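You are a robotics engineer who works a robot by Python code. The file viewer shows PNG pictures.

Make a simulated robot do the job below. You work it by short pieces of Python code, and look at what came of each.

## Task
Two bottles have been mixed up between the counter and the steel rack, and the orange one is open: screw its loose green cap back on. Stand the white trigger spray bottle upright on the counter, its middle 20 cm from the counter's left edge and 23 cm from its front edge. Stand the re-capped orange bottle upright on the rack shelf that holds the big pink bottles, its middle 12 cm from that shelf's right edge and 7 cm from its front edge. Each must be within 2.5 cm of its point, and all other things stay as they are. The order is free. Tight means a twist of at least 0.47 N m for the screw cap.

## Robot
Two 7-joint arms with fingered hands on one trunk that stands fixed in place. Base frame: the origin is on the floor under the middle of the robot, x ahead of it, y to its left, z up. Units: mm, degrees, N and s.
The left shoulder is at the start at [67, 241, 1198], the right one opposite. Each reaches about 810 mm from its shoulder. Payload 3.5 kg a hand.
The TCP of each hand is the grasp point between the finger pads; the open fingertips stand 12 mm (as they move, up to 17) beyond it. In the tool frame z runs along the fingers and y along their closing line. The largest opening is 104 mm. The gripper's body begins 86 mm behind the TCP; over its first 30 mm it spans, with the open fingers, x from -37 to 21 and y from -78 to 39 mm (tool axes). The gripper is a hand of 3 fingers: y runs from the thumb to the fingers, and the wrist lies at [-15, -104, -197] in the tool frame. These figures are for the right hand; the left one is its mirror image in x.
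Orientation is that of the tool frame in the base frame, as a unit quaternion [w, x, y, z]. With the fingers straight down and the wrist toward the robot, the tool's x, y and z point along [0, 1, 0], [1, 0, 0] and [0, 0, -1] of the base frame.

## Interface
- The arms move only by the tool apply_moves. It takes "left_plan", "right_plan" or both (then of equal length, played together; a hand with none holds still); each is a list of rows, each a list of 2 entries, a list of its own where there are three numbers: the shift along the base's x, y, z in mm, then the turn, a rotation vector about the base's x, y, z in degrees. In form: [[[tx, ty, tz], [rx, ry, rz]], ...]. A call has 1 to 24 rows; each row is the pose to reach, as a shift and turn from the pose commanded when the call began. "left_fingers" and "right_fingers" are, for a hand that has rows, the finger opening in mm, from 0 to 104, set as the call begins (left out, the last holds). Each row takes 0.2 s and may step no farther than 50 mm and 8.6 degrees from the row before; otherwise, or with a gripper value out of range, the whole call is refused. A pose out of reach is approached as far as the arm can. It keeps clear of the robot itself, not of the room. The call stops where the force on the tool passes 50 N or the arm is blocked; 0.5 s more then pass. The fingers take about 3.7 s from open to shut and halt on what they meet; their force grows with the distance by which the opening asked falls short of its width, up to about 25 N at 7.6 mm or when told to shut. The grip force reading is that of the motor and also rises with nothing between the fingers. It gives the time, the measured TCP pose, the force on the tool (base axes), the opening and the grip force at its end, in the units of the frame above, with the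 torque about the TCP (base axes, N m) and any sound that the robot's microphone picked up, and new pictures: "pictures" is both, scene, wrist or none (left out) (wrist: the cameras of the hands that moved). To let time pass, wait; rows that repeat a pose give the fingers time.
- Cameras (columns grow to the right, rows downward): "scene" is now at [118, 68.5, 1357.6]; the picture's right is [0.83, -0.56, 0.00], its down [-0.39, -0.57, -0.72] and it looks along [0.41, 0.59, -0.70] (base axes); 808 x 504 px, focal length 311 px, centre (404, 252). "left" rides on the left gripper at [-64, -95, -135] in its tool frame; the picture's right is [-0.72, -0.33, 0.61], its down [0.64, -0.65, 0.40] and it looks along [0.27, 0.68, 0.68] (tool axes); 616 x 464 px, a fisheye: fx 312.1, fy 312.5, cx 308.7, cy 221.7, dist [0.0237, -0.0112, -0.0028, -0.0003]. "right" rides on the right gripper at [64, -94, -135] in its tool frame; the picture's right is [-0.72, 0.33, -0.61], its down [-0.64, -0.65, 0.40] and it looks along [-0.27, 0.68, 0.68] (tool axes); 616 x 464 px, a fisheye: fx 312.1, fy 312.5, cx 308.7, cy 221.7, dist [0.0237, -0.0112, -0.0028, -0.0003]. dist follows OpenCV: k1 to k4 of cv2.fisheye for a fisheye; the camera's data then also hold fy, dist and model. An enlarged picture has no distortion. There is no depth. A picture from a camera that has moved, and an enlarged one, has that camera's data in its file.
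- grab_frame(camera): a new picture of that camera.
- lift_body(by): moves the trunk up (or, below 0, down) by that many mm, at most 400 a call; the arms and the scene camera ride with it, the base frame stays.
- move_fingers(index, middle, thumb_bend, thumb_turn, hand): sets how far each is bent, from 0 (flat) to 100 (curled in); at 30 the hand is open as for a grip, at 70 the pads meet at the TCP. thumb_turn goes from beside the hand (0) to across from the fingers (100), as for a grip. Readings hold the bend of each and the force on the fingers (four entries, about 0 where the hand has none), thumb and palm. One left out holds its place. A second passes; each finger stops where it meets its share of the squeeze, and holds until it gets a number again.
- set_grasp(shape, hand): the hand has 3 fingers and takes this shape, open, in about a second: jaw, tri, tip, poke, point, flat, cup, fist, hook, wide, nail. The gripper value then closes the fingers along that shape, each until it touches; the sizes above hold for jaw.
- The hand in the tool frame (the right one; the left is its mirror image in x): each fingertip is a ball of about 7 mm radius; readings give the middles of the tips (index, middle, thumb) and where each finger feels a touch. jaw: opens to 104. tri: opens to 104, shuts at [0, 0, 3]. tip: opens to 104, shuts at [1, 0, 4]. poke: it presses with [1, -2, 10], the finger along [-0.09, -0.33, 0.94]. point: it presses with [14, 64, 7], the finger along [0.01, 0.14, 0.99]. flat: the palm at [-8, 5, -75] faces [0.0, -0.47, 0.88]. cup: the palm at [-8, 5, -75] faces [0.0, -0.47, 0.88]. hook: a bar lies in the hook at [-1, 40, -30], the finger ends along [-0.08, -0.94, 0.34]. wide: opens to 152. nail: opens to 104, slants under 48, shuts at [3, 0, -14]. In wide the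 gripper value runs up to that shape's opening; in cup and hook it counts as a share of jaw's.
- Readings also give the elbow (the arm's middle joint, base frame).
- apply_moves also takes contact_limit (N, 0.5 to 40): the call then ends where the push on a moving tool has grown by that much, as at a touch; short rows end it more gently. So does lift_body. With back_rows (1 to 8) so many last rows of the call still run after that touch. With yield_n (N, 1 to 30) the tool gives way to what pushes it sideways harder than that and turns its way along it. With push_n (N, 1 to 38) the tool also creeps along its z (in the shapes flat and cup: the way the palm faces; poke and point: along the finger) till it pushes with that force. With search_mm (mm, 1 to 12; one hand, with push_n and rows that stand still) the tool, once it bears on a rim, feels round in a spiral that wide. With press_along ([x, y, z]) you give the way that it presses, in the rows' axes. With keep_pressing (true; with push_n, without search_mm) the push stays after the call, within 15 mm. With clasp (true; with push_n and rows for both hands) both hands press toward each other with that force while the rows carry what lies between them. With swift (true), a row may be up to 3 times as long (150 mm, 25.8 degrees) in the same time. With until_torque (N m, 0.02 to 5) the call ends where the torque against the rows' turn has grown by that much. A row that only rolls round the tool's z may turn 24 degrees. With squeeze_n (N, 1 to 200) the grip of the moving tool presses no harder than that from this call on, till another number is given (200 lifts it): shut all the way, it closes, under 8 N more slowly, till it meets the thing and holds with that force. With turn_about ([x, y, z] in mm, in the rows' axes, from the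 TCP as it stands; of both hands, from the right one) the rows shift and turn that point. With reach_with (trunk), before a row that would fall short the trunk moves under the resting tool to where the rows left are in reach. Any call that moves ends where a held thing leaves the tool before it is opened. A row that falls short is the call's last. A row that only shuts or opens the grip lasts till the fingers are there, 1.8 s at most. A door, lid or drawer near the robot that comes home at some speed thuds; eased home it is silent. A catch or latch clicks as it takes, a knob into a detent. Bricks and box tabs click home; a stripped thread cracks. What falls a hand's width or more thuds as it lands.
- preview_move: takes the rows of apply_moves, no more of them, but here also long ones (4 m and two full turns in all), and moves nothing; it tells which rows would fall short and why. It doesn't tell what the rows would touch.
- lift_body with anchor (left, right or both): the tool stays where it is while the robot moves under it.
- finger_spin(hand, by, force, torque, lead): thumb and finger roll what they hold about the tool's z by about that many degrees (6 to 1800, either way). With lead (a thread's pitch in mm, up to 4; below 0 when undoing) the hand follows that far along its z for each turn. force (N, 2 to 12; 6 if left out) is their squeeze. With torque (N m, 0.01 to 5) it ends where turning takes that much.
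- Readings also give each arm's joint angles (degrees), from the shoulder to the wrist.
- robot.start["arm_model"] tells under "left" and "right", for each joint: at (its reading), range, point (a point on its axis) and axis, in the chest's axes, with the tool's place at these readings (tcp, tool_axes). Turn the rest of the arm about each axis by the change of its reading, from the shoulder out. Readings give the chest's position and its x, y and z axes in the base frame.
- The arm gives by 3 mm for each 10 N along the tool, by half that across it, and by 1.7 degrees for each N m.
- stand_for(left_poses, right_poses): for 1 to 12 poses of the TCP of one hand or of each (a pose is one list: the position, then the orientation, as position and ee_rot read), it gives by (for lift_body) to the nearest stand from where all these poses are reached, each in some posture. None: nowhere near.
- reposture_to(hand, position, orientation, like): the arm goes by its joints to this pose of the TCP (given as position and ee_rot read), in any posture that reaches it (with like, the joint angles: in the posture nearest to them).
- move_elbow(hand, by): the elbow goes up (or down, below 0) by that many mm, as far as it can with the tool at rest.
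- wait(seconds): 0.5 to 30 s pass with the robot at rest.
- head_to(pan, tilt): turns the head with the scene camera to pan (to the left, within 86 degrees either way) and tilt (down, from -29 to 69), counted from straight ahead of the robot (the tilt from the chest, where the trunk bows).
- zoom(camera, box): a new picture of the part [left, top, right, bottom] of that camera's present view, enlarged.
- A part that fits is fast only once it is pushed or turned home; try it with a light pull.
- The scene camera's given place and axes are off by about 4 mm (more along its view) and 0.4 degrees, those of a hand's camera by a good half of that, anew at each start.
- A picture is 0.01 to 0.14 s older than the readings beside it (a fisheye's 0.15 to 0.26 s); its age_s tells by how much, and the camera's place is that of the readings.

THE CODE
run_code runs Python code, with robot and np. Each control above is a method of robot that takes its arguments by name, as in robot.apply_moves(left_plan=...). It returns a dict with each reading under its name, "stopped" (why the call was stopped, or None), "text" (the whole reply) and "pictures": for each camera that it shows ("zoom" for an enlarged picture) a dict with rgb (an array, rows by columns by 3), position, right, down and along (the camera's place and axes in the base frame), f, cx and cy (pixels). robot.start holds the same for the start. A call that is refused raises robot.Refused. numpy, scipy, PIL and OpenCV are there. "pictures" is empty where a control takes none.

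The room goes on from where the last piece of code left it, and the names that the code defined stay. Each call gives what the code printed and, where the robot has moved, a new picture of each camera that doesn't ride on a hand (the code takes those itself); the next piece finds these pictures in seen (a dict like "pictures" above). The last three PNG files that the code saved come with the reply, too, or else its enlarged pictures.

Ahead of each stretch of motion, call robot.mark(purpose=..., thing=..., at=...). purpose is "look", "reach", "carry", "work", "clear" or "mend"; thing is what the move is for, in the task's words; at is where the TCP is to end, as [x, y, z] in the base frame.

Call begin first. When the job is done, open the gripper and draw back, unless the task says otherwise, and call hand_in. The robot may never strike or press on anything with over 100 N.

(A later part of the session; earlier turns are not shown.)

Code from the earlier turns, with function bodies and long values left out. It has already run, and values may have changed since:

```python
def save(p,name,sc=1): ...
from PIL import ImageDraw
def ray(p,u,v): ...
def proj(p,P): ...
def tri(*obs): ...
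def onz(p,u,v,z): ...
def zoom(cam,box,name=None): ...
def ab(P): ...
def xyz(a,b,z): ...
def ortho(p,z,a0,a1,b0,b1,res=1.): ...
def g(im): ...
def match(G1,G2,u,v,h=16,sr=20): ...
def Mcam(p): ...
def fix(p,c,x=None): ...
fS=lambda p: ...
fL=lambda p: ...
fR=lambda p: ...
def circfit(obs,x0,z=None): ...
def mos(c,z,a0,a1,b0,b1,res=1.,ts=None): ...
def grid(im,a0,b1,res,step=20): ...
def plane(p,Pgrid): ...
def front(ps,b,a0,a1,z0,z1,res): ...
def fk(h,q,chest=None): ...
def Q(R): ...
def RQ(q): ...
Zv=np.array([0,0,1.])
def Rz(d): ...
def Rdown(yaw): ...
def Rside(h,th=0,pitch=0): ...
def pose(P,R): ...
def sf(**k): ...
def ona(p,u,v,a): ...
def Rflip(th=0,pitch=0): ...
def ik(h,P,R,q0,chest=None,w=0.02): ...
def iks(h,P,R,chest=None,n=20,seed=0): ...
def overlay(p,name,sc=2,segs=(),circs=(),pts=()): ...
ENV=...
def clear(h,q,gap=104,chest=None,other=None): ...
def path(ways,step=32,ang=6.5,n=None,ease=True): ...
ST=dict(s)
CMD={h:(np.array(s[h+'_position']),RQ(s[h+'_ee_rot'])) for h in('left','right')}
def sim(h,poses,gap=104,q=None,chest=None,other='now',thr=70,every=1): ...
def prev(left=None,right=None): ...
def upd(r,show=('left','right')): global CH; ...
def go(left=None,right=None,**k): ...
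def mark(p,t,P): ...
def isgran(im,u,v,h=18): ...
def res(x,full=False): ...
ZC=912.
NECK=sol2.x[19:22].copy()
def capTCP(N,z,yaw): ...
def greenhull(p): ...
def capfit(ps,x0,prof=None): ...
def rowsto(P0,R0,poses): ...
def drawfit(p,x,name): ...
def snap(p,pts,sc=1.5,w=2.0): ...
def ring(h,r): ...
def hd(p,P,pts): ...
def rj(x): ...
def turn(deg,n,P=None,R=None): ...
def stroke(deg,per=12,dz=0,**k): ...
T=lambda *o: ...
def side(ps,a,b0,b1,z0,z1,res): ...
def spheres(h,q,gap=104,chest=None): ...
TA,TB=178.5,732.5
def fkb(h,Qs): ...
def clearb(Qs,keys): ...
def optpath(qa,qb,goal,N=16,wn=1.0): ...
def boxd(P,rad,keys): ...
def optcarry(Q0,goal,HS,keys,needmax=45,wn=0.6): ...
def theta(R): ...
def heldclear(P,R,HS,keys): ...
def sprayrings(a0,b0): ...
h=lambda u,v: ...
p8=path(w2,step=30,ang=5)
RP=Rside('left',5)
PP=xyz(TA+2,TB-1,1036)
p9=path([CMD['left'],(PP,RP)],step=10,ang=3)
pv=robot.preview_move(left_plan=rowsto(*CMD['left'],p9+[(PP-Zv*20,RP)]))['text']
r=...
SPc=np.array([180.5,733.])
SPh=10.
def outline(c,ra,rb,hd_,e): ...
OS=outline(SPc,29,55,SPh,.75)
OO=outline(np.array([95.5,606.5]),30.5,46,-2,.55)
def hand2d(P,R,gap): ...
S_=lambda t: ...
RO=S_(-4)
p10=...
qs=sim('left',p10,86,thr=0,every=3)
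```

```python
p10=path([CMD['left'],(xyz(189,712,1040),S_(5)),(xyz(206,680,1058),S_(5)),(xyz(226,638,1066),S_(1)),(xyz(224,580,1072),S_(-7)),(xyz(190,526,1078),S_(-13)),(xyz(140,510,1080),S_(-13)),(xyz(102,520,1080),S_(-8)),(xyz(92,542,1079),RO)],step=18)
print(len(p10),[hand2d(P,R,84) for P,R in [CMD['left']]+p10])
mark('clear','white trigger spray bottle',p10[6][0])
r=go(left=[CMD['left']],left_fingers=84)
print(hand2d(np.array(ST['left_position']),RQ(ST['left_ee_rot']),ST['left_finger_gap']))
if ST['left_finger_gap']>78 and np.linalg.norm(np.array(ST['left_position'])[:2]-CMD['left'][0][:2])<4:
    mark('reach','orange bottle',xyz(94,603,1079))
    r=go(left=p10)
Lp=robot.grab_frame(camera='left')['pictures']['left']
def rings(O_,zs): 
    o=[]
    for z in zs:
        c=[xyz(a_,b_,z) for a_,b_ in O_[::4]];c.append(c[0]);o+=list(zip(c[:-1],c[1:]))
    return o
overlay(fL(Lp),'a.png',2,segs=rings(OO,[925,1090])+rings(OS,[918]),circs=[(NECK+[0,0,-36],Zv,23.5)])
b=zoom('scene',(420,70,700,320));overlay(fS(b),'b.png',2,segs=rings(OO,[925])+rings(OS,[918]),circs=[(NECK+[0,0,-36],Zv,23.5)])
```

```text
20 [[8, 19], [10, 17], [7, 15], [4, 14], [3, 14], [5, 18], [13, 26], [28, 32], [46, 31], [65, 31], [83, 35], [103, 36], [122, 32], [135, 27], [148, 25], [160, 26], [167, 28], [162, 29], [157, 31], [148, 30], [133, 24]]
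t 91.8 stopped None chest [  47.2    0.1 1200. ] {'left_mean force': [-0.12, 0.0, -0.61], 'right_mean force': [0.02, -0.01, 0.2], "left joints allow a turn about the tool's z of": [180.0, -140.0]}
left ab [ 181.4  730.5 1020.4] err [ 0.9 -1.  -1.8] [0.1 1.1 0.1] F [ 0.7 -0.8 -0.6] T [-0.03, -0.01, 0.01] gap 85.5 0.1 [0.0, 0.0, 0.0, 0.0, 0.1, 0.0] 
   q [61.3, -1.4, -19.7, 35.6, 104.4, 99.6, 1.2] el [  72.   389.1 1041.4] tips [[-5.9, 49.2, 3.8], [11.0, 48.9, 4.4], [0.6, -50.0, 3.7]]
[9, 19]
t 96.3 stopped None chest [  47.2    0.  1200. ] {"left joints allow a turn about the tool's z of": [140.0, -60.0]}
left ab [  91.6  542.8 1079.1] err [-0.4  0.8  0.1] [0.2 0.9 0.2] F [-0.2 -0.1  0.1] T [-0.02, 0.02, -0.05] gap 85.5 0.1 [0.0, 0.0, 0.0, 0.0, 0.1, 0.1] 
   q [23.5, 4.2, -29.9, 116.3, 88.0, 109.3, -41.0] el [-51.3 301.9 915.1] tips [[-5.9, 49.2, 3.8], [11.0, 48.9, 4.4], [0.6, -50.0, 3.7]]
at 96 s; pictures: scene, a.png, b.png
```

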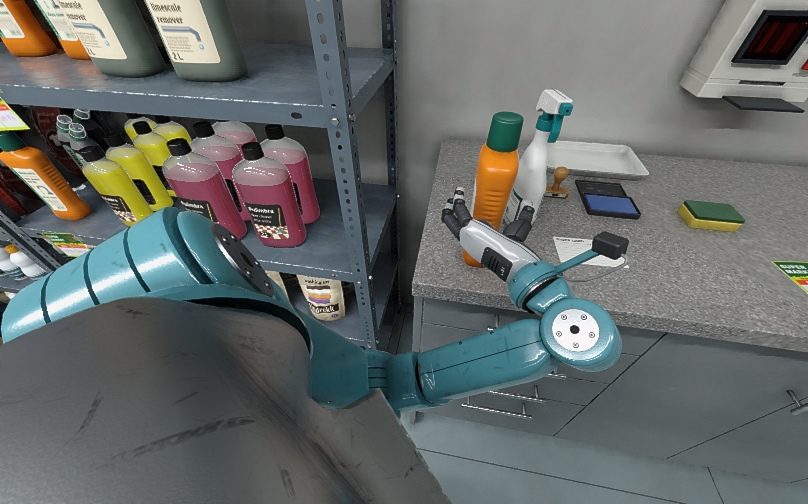

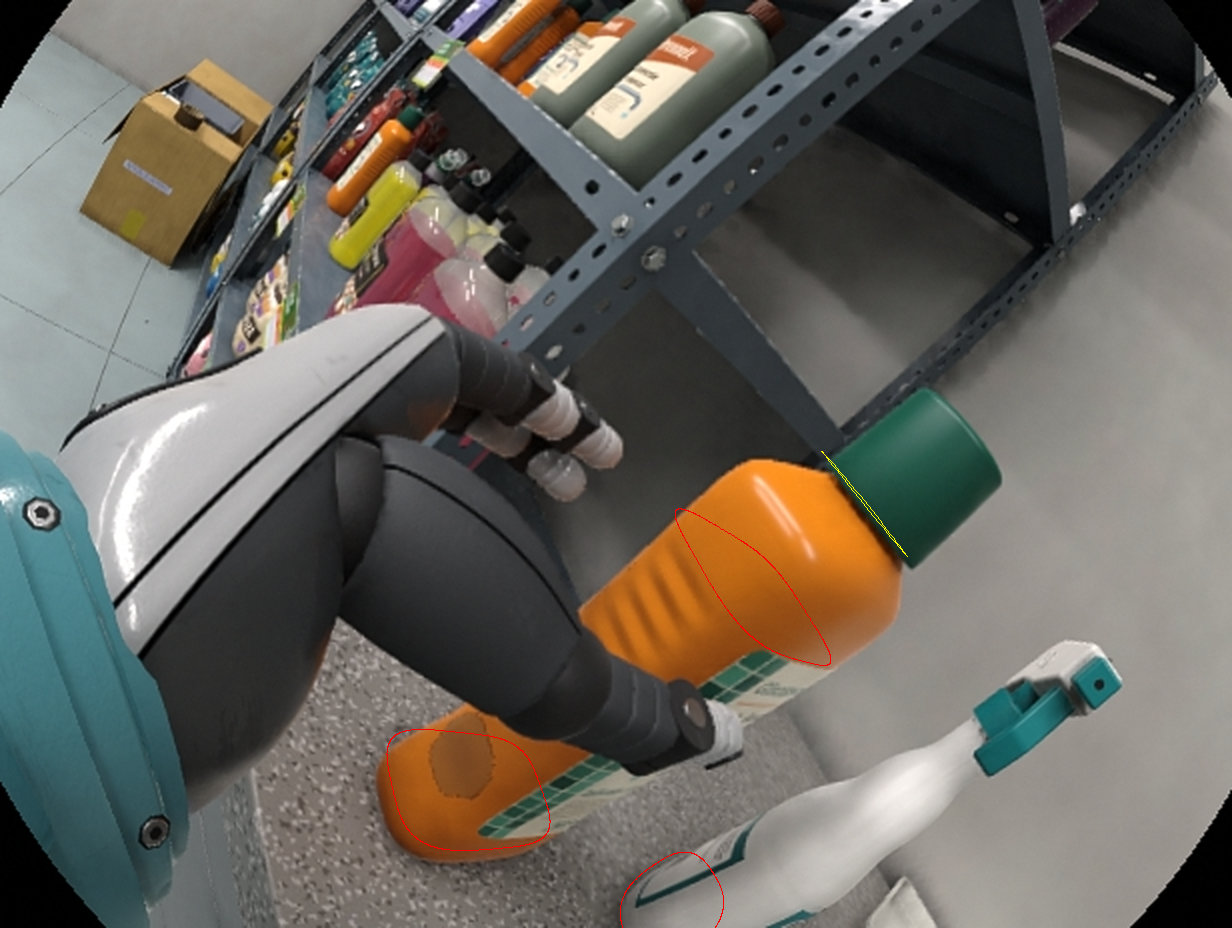

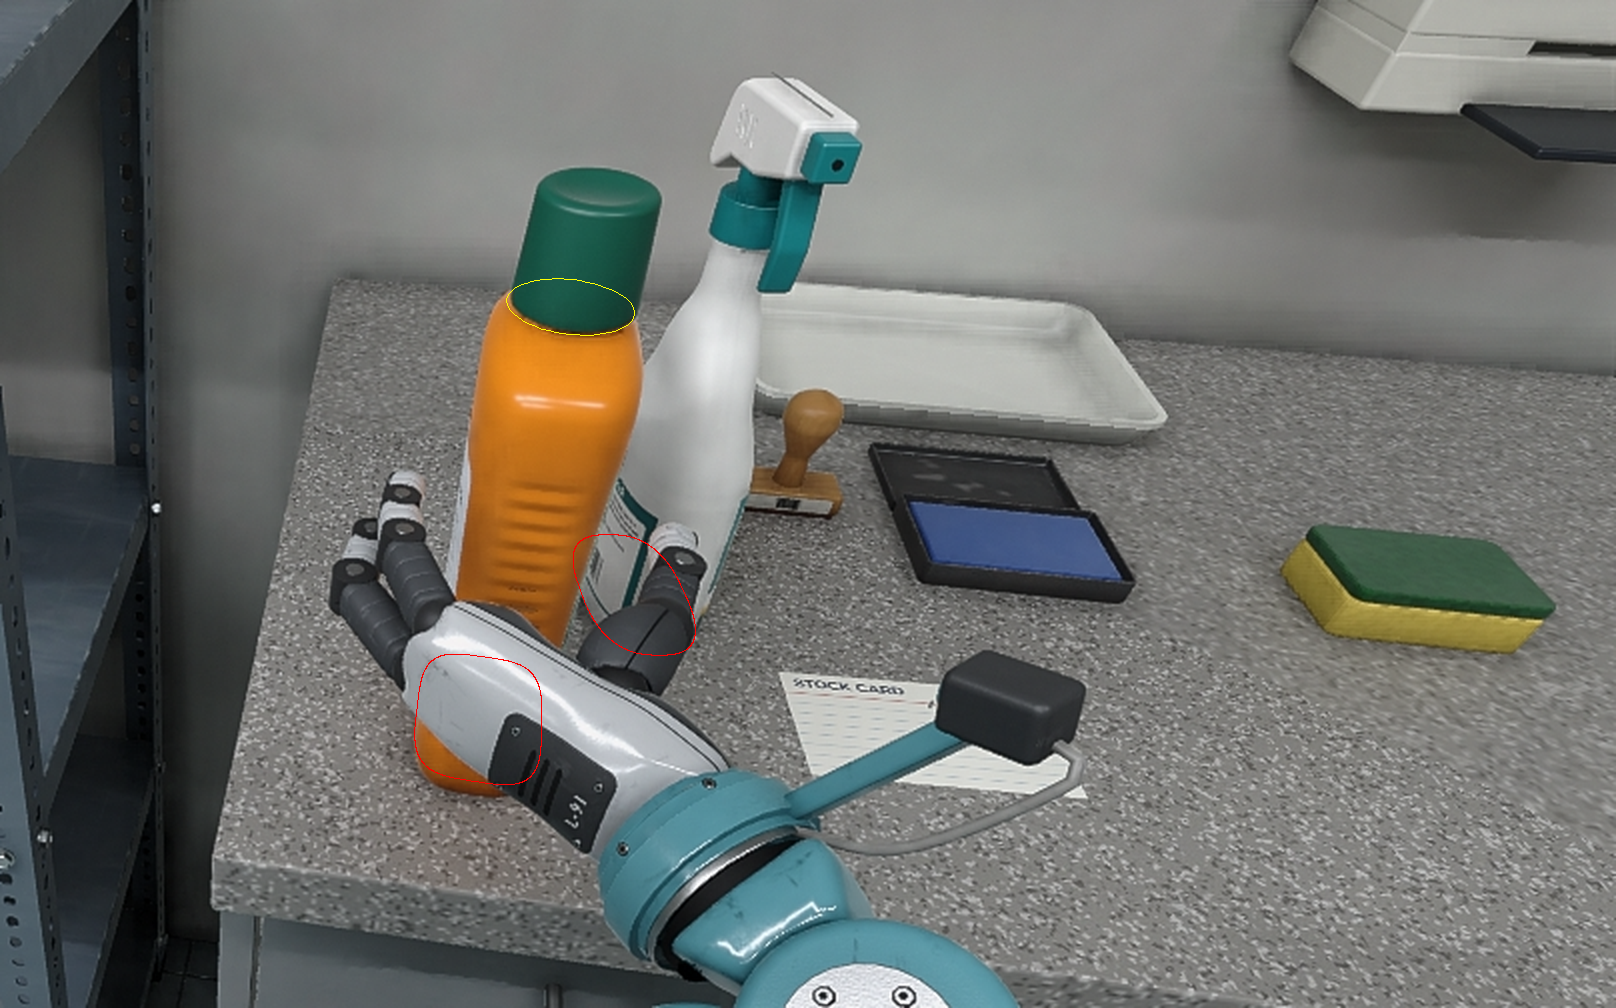

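```python
zs_=zoom('scene',(480,100,535,165));zl_=zoom('left',(395,175,520,300))
x,e=capfit([fS(zs_),fL(zl_)],NECK+[0,0,-36]);oc=ab(x[:3]);print(oc,x[3:],e)
print('nozzle',T((fS(b),*h(838,165)),(fL(Lp),*h(1099,684))))
assert abs(oc[0]-97)<5 and abs(oc[1]-606)<8
GO=(xyz(oc[0]-1.5,oc[1]-3.5,1079),RO)
mark('reach','orange bottle',GO[0])
r=go(left=path([CMD['left'],(xyz(oc[0]-3,572,1079),RO),GO],step=14))
r=go(left=[CMD['left']],left_fingers=0)
aG=zoom('left',(200,130,500,430),'a.png');b=zoom('scene',(420,70,700,320),'b.png')
```

```text
[  96.7  609.9 1137.8] [ 0.4 -0.5  0.4] 0.30978046671096365
nozzle [array([ 194.9,  682.4, 1169.2]), array([0.9, 0.9])]
t 97.7 stopped None chest [  47.2    0.1 1200. ] {"left joints allow a turn about the tool's z of": [170.0, -90.0]}
left ab [  95.5  605.7 1078.5] err [ 0.2 -0.7 -0.5] [0.2 0.9 0.2] F [-0.7  0.3  0.1] T [0.0, -0.01, 0.01] gap 85.5 0.1 [0.0, 0.0, 0.0, 0.0, 0.0, 0.1] 
   q [28.1, 6.7, -22.7, 109.0, 96.2, 103.7, -36.7] el [-47.7 328.2 928.6] tips [[-5.9, 49.2, 3.8], [11.0, 48.9, 4.4], [0.6, -50.0, 3.7]]
t 100.1 stopped None chest [  47.2    0.1 1200. ] {'left_mean force': [0.05, 0.32, 0.21], 'left_touch': [[-6.6, 26.7, 4.0], [11.1, 25.8, 4.3], [-0.3, -31.6, 1.7]], 'right_mean force': [0.0, 0.09, -0.03], "left joints allow a turn about the tool's z of": [170.0, -90.0]}
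left ab [  95.4  605.9 1078.5] err [ 0.1 -0.5 -0.5] [0.2 0.9 0.2] F [-1.   0.4  1. ] T [0.01, -0.01, 0.03] gap 46.8 25.5 [15.7, 9.7, 0.0, 0.1, 24.8, 0.0] 
   q [28.2, 6.7, -22.7, 108.9, 96.2, 103.7, -36.7] el [-47.7 328.2 928.6] tips [[-6.1, 30.4, 4.7], [10.8, 30.1, 3.9], [0.1, -35.6, 3.6]]
at 100 s; pictures: scene, a.png, b.png
```

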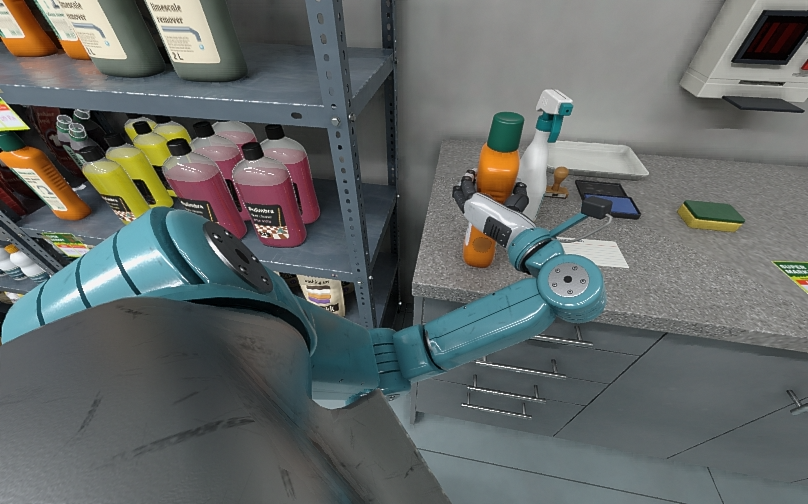

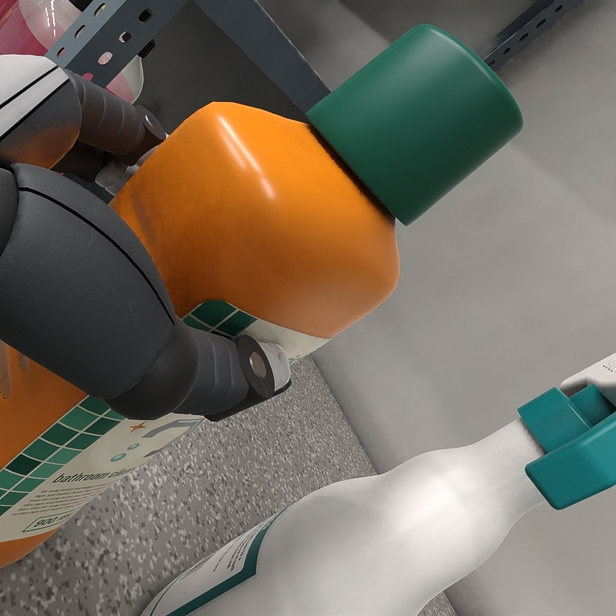

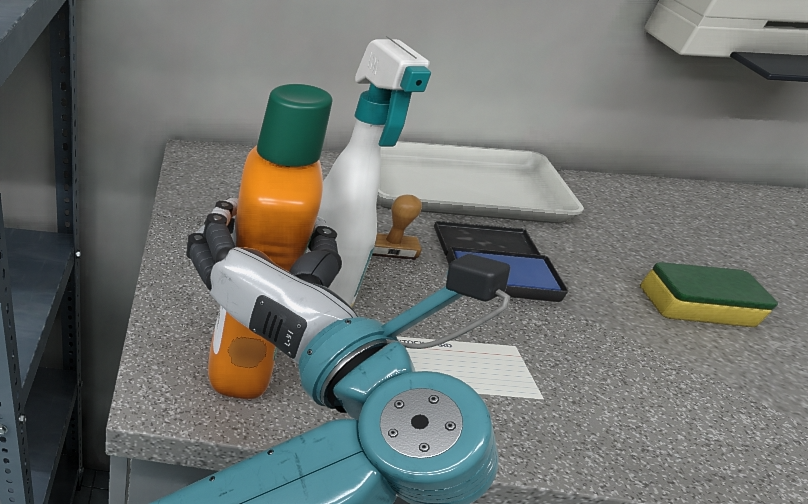

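```python
HO=np.array([[x,-2,z,31] for x in(136,95,55,15,-25) for z in(-14,20)]+[[158,y,z,8] for y in(-21,17) for z in(-30,36)]+[[-80,-2,3,28]],float)
OT=(xyz(-286,716,921),RO)
init=path([(xyz(95,606,1098),RO),(xyz(0,570,1125),S_(10)),(xyz(-147,545,1080),S_(27)),(xyz(-243,555,1000),S_(24)),(xyz(-291,600,945),S_(12)),OT],n=18,ease=False)
qi=sim('left',[(xyz(95,606,1098),RO)]+init,every=0)
K2=['counter','post','upper','shelf','spray','sprayhead','pink']
Qd=optcarry(np.array(qi),OT,HO,K2,needmax=50)
ways=[]
for q in Qd:
    t,Rt,pt,_=fk('left',q);ways.append((t,S_(theta(Rt))));print(q.round(),ab(t).round(),'th %.0f'%theta(Rt),{k:v for k,v in heldclear(t,Rt,HO,K2).items() if v<60},{k:(round(v[0]),v[1]) for k,v in clear('left',q,50).items() if v[0]<60 and k in K2})
ways[-1]=OT
prev(ways+[(OT[0]-Zv*20,RO)])
```

```text
cost 228.34020698652387
[ 30.   6. -22. 111.  96. 104. -40.] [  95.  606. 1098.] th -4 {'counter': 19, 'spray': 54, 'sprayhead': 53} {}
[ 27.   6. -18. 117.  94. 102. -44.] [  62.  601. 1107.] th -2 {'counter': 28} {}
[ 25.   6. -15. 121.  92. 102. -48.] [  28.  595. 1116.] th 2 {'counter': 37} {}
[ 23.   6. -12. 125.  89. 102. -51.] [  -6.  588. 1123.] th 6 {'counter': 44} {}
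[ 22.   5.  -9. 128.  86. 102. -52.] [ -38.  579. 1126.] th 11 {'counter': 48} {}
[ 19.   5.  -5. 130.  84. 102. -53.] [ -69.  571. 1122.] th 16 {'counter': 48} {}
[ 15.   4.  -2. 131.  83. 102. -50.] [ -96.  562. 1108.] th 20 {'counter': 51, 'post': 57} {}
[ 11.   3.   2. 131.  82. 102. -46.] [-121.  553. 1088.] th 24 {'post': 50, 'upper': 55} {}
[  6.   3.   5. 131.  83. 102. -41.] [-148.  547. 1067.] th 27 {'post': 50, 'upper': 59} {}
[  1.   3.   9. 131.  87. 101. -36.] [-176.  545. 1047.] th 28 {'post': 51} {}
[ -4.   4.  14. 131.  92.  99. -31.] [-204.  547. 1028.] th 28 {'post': 49} {}
[-10.   5.  19. 130.  98.  96. -25.] [-233.  553. 1011.] th 26 {'post': 50} {}
[-14.   7.  23. 129. 104.  92. -20.] [-259.  563.  996.] th 24 {'post': 59} {}
[-18.   8.  27. 126. 110.  87. -15.] [-283.  577.  982.] th 21 {} {}
[-20.  11.  30. 122. 114.  81. -11.] [-300.  597.  968.] th 18 {} {}
[-21.  14.  32. 117. 117.  75.  -7.] [-309.  622.  955.] th 14 {'shelf': 46} {}
[-21.  17.  32. 112. 120.  69.  -4.] [-308.  651.  943.] th 8 {'shelf': 34} {'post': (55, 'thumb')}
[-20.  21.  31. 106. 121.  63.  -0.] [-301.  682.  931.] th 3 {'shelf': 22, 'pink': 55} {'post': (41, 'thumb'), 'pink': (58, 'finger')}
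[-18.  25.  30.  99. 121.  56.   4.] [-286.  716.  921.] th -4 {'post': 53, 'shelf': 12} {'post': (25, 'thumb'), 'pink': (51, 'finger')}
every row is in reach
left fingertips at the last pose, as now bent (base frame): [[287.0, 733.0, 907.0], [287.0, 733.0, 890.0], [330.0, 683.0, 899.0]]
at 100 s; pictures: scene
```

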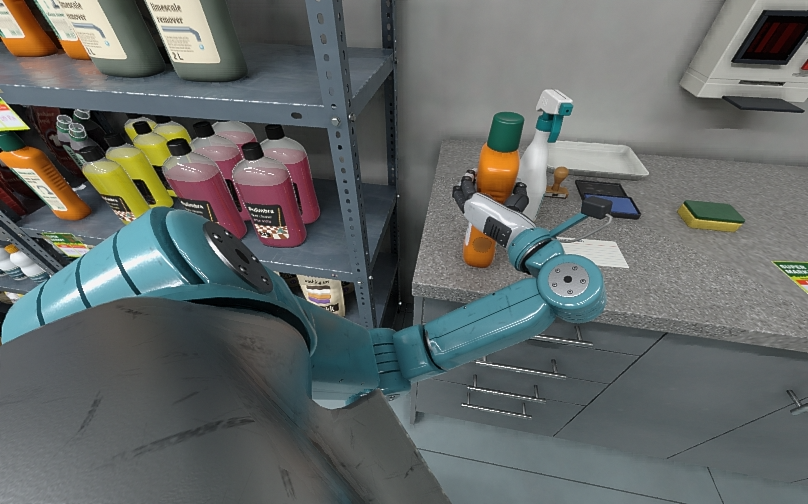

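```python
mark('carry','orange bottle',OT[0]-Zv*14)
P0=CMD['left'][0]
pa=[(P0+Zv*6,RO),(P0+Zv*17,RO),(xyz(86,604,1108),S_(-3.5))]+path([(xyz(86,604,1108),S_(-3.5)),(xyz(28,595,1121),S_(2))]+ways[3:5],step=22,ang=4,ease=False)
r=go(left=pa)
if not r['stopped'] and ST['left_finger_force']>20 and ST['left_wrist_force'][2]<-5:
    pb=path([CMD['left']]+ways[5:15]+[(w[0]+Zv*4,w[1]) for w in ways[15:-1]]+[OT],step=22,ang=4);print(len(pb))
    if len(pb)>24: pb=path([CMD['left']]+ways[5:15]+[(w[0]+Zv*4,w[1]) for w in ways[15:-1]]+[OT],step=22,ang=4,n=24)
    r=go(left=pb)
a=zoom('left',(200,130,500,430),'a.png');b=zoom('scene',(240,140,400,300),'b.png')
sp=[zoom('scene',bx) for bx in[(470,160,580,260),(400,140,600,320)]]
im=grid(mos('scene',ZC,-50,330,480,880,0.4,sp),-50,880,0.4);d=ImageDraw.Draw(im);u,v=(TA+50)/.4,(880-TB)/.4;d.ellipse([u-4,v-4,u+4,v+4],fill=(255,0,0));d.line([((a_+50)/.4,(880-b_)/.4) for a_,b_ in OS],fill=(255,0,0));im.save('c.png')
```

```text
t 102.3 stopped None chest [  49.2   -0.1 1200.4] {'left_touch': [[-4.7, 24.8, 3.8], [12.3, 26.2, 3.9], [0.5, -32.1, 2.4]], "left joints allow a turn about the tool's z of": [110.0, -80.0]}
left ab [ -37.4  580.  1124.3] err [ 0.9  0.6 -1.6] [-0.   1.3  0.3] F [-0.8 -0.6 -8.3] T [0.01, 0.06, 0.0] gap 45.5 24.8 [15.9, 9.0, 0.0, 0.0, 24.8, 0.0] 
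   q [22.0, 10.8, -11.9, 127.9, 88.2, 107.2, -52.8] el [-85.6 323.5 915.9] tips [[-4.8, 30.2, 4.7], [11.9, 30.2, 4.2], [1.3, -36.6, 3.5]]
21
t 107.4 stopped None chest [  48.8    0.3 1200.9] {'left_touch': [[-5.2, 26.4, 3.6], [12.5, 24.9, 4.1], [0.9, -32.2, 2.1]], "left joints allow a turn about the tool's z of": [220.0, -40.0]}
left ab [-286.7  716.7  919.6] err [-0.7  0.7 -1.4] [0.1 1.2 0.3] F [ 0.1 -0.8 -7.3] T [0.0, 0.04, 0.01] gap 44.9 24.8 [15.2, 10.0, 0.1, 0.1, 25.1, 0.1] 
   q [-20.0, 28.5, 26.4, 98.4, 121.6, 60.0, 6.8] el [-302.5  258.7  958.5] tips [[-4.8, 30.2, 4.7], [11.9, 30.2, 4.2], [1.3, -36.6, 3.5]]
at 107 s; pictures: scene, a.png, b.png, c.png
```

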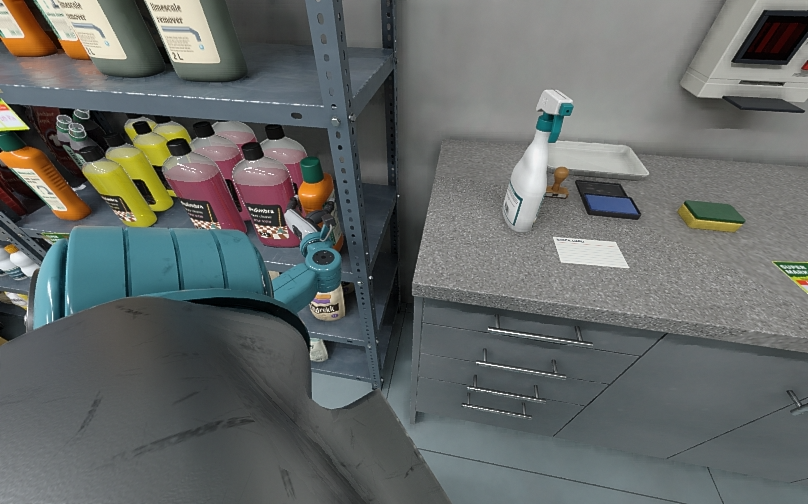

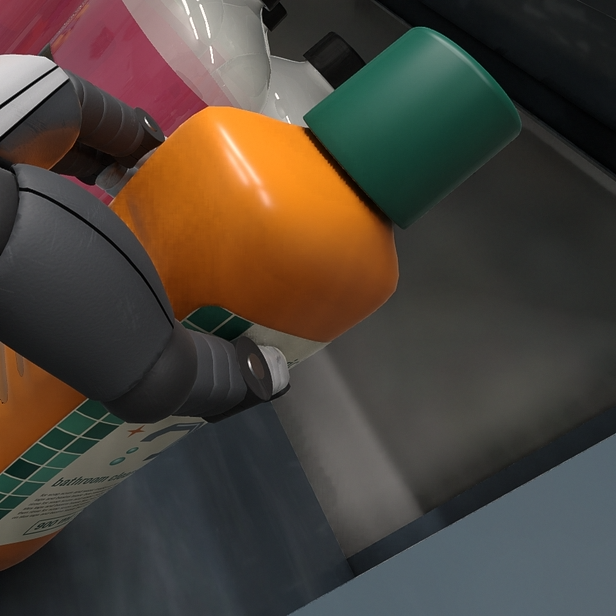

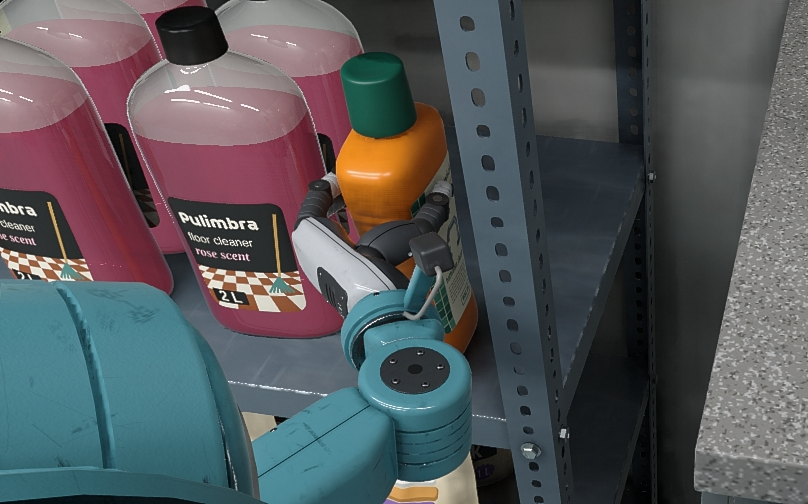

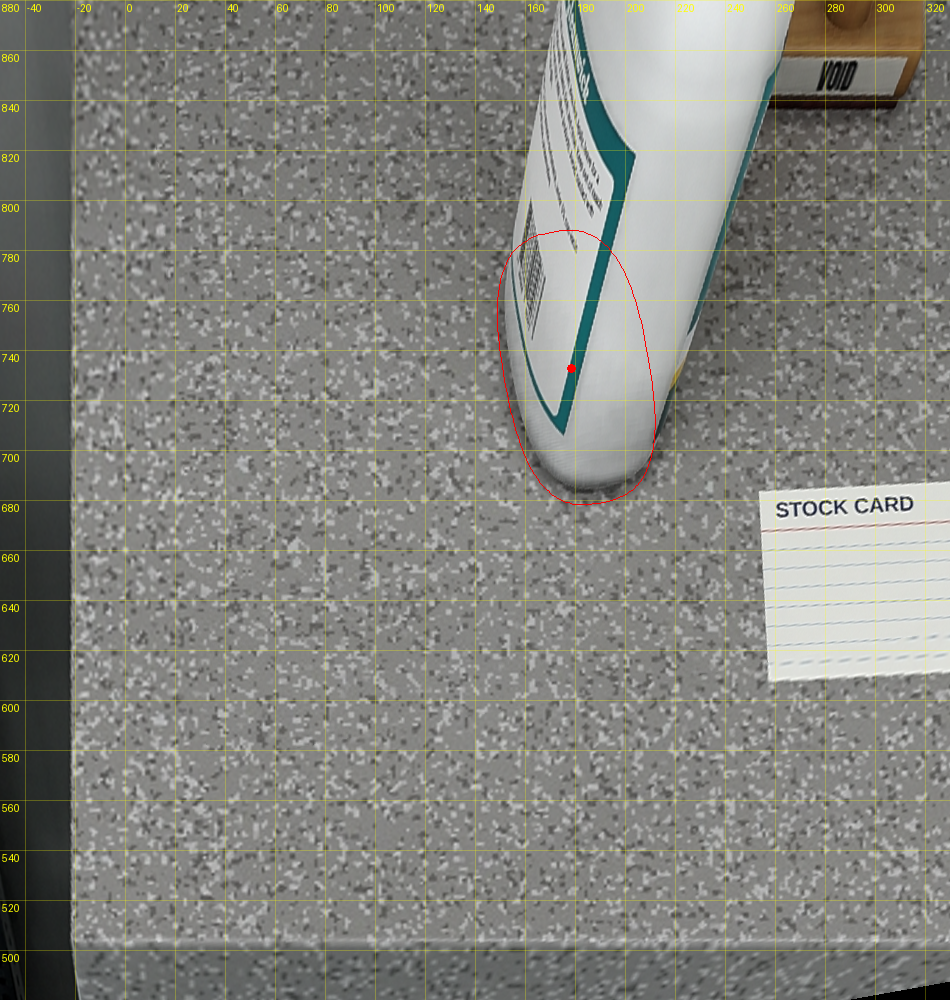

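```python
r=go(left=[(OT[0]-Zv*d,RO) for d in np.arange(3,28,3)],contact_limit=7)
CMD['left']=(np.r_[OT[0][:2],ST['left_position'][2]],RO)
zs_=zoom('scene',(285,145,340,200));zl_=zoom('left',(340,130,520,310),'a.png')
x,e=capfit([fS(zs_),fL(zl_)],xyz(-284,719,966));print(ab(x[:3]),x[3:],e)
pe=path([CMD['left'],(xyz(-289,660,915),RO),(xyz(-300,565,925),S_(0))],step=18)
qs=sim('left',[CMD['left']]+pe,82,thr=50,every=2);prev(pe)
```

```text
t 109.4 stopped stopped in row 7 (left hand): the force on the tool changed by as much as was asked; the commanded pose now lies on the row's line, as far along as the tool got chest [  47.3    0.9 1201.3] {'left_touch': [[-5.4, 25.9, 3.8], [11.0, 24.4, 3.4], [-0.6, -32.5, 1.9]], "left joints allow a turn about the tool's z of": [220.0, -40.0], 'stopped in row 7 (left hand)': "the force on the tool changed by as much as was asked; the commanded pose now lies on the row's line, as far along as the tool got"}
left ab [-286.4  715.   907.6] err [0. 0. 0.] [0. 0. 0.] F [ 0.5  0.8 -2.4] T [0.02, 0.0, 0.01] gap 45.0 25.4 [15.1, 9.1, 0.1, 0.0, 24.3, 0.0] 
   q [-18.9, 28.0, 25.4, 95.3, 118.8, 59.2, 9.6] el [-297.7  261.6  953. ] tips [[-5.6, 30.5, 4.4], [11.9, 30.2, 4.2], [-0.3, -36.7, 3.4]]
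[-284.1  717.2  968.2] [ 2.1 -0.3 -0.1] 0.34800121556785707
0 [-286.  716.  908.] [-19.  28.  26.  96. 120.  59.   9.] e0 el [-298.  259.  954.] post:21(thumb) pink:39(finger)
2 [-287.  688.  912.] [-24.  25.  27. 102. 120.  60.   9.] e0 el [-306.  233.  957.] post:27(thumb)
4 [-290.  651.  916.] [-30.  21.  27. 109. 118.  62.   9.] e0 el [-313.  200.  963.] post:31(thumb)
6 [-294.  611.  921.] [-35.  17.  27. 116. 116.  64.   9.] e0 el [-315.  165.  970.] post:46(thumb)
8 [-298.  578.  924.] [-39.  13.  27. 120. 114.  66.  10.] e0 el [-316.  137.  979.] 
9 [-300.  565.  925.] [-41.  11.  26. 122. 113.  66.  11.] e0 el [-315.  126.  983.] 
every row is in reach
left fingertips at the last pose, as now bent (base frame): [[169.0, 635.0, 930.0], [168.0, 635.0, 912.0], [215.0, 587.0, 923.0]]
at 109 s; pictures: scene, a.png
```

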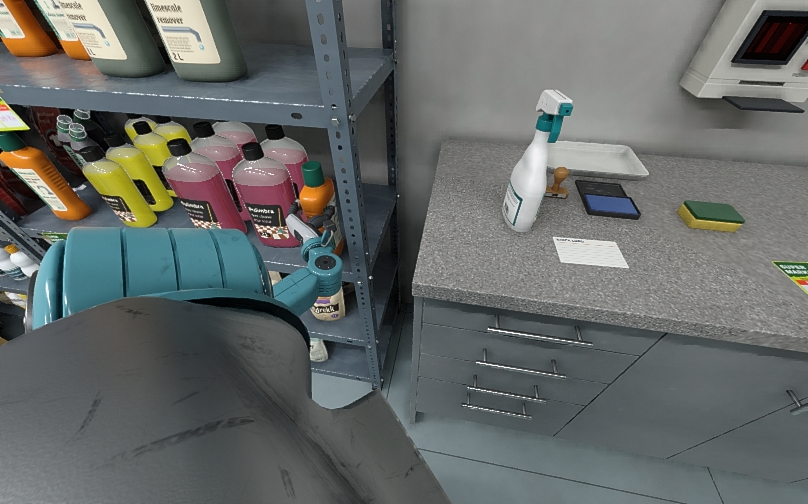

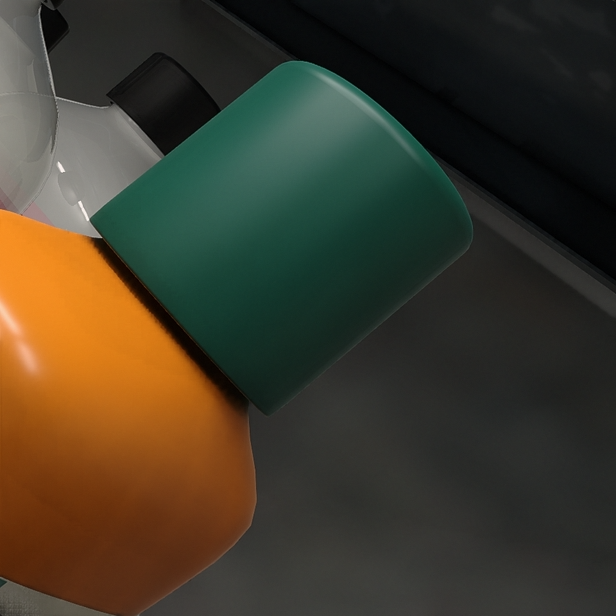

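```python
mark('clear','orange bottle',pe[-1][0])
r=go(left=[CMD['left']],left_fingers=84)
if ST['left_finger_gap']>76: r=go(left=pe)
zs_=zoom('scene',(285,145,340,200));Lp=robot.grab_frame(camera='left')['pictures']['left']
u,v=proj(fL(Lp),xyz(-284,718,988));zl_=zoom('left',(int(u-45),int(v-45),int(u+45),int(v+45)))
x,e=capfit([fS(zs_),fL(zl_)],xyz(-284,719,966));o_=ab(x[:3]);print(o_,x[3:],e,'from right',-164-o_[0],'from front',o_[1]-649.5)
b=zoom('scene',(230,130,410,300),'b.png');save(Lp,'a.png',1.5)
im=grid(mos('scene',741,-460,-140,620,860,0.4,[zoom('scene',(250,190,400,300))]),-460,860,0.4);d=ImageDraw.Draw(im)
d.line([((a_+460)/.4,(860-b_)/.4) for a_,b_ in outline(np.array([-284,719.5]),29,43,0,.55)],fill=(255,0,0));im.save('c.png')
```

```text
t 111.8 stopped None chest [  47.2    0.7 1201.3] {'left_mean force': [-0.07, 0.05, -0.66], 'right_mean force': [-0.32, 0.01, -0.06], "left joints allow a turn about the tool's z of": [220.0, -40.0]}
left ab [-285.   717.1  906.3] err [ 1.   1.1 -1.3] [0.4 1.4 0.4] F [-0.2  0.4 -0.5] T [0.0, 0.03, 0.02] gap 84.9 0.1 [0.0, 0.0, 0.1, 0.0, 0.0, 0.1] 
   q [-18.8, 27.9, 25.4, 95.1, 118.7, 59.1, 9.9] el [-293.5  263.   955.5] tips [[-6.5, 49.3, 3.6], [11.6, 49.2, 3.8], [-0.6, -49.6, 3.6]]
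t 114.1 stopped None chest [  48.    -0.7 1200.7] {"left joints allow a turn about the tool's z of": [220.0, -50.0]}
left ab [-298.8  564.1  923.8] err [ 1.2 -0.9 -1.2] [ 0.2  1.4 -0.2] F [0.5 0.1 0.1] T [0.03, 0.02, 0.01] gap 84.9 0.0 [0.1, 0.1, 0.0, 0.0, 0.1, 0.0] 
   q [-41.4, 12.9, 24.9, 121.0, 111.7, 68.6, 12.1] el [-319.8  132.3  985.3] tips [[-6.5, 49.3, 3.6], [11.6, 49.2, 3.8], [-0.6, -49.6, 3.6]]
[-283.8  716.7  968.5] [ 3.1  0.3 -0. ] 0.5274546437421009 from right 119.7943657363466 from front 67.23561141470918
at 114 s; pictures: scene, b.png, a.png, c.png
```

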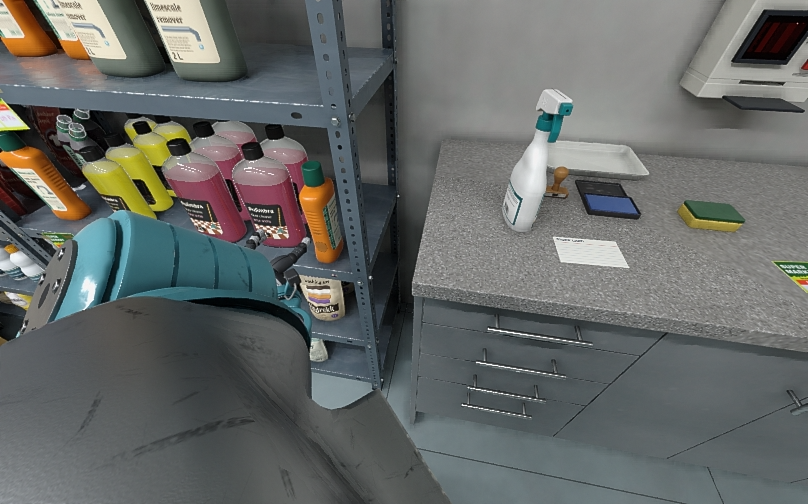

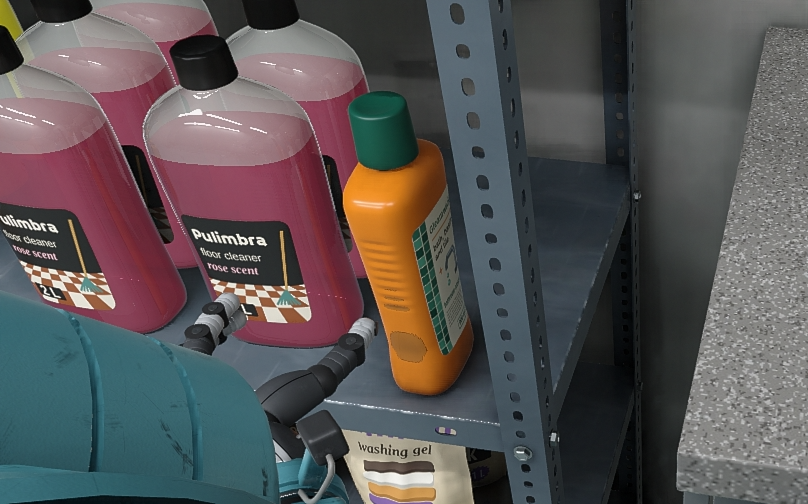

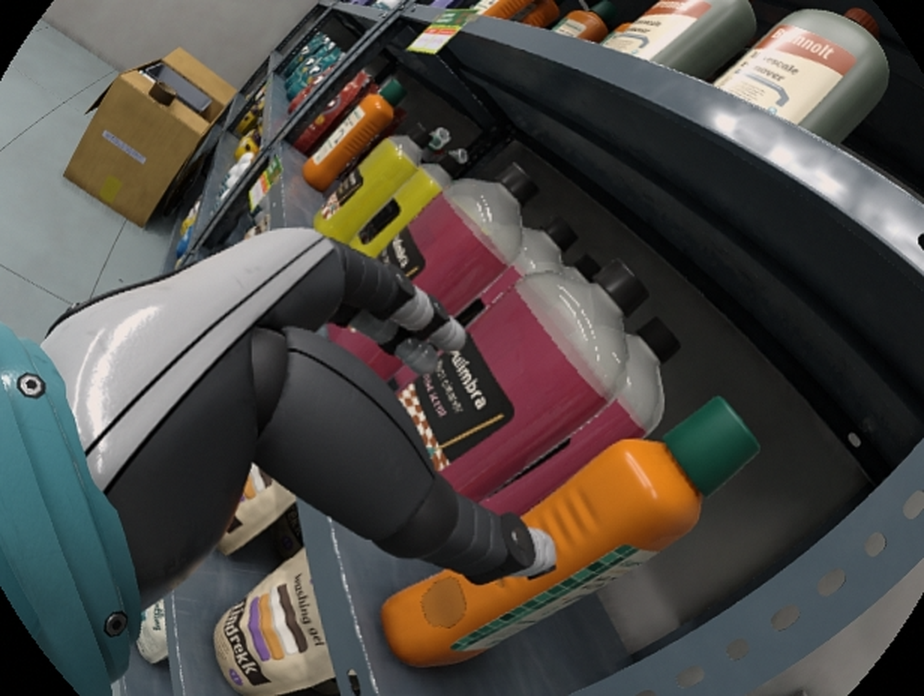

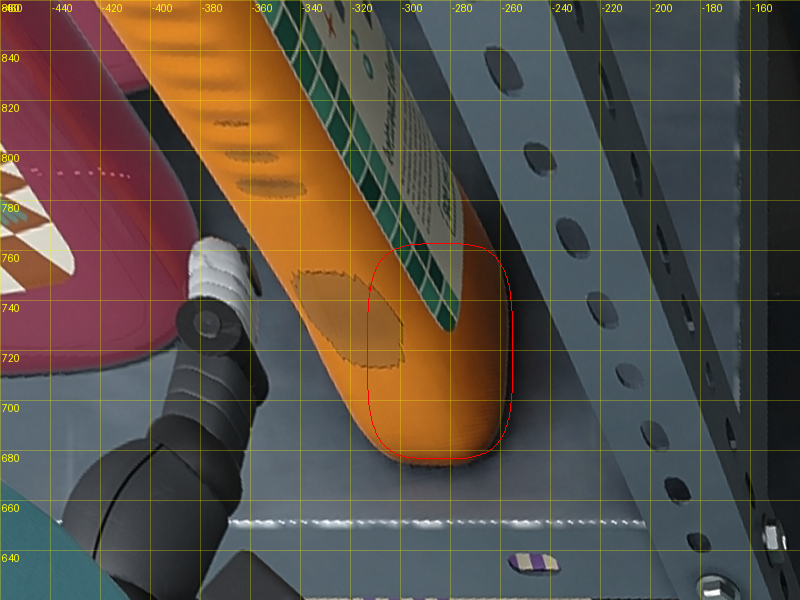

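Request:
hand_in()

```text
Handed in.
```

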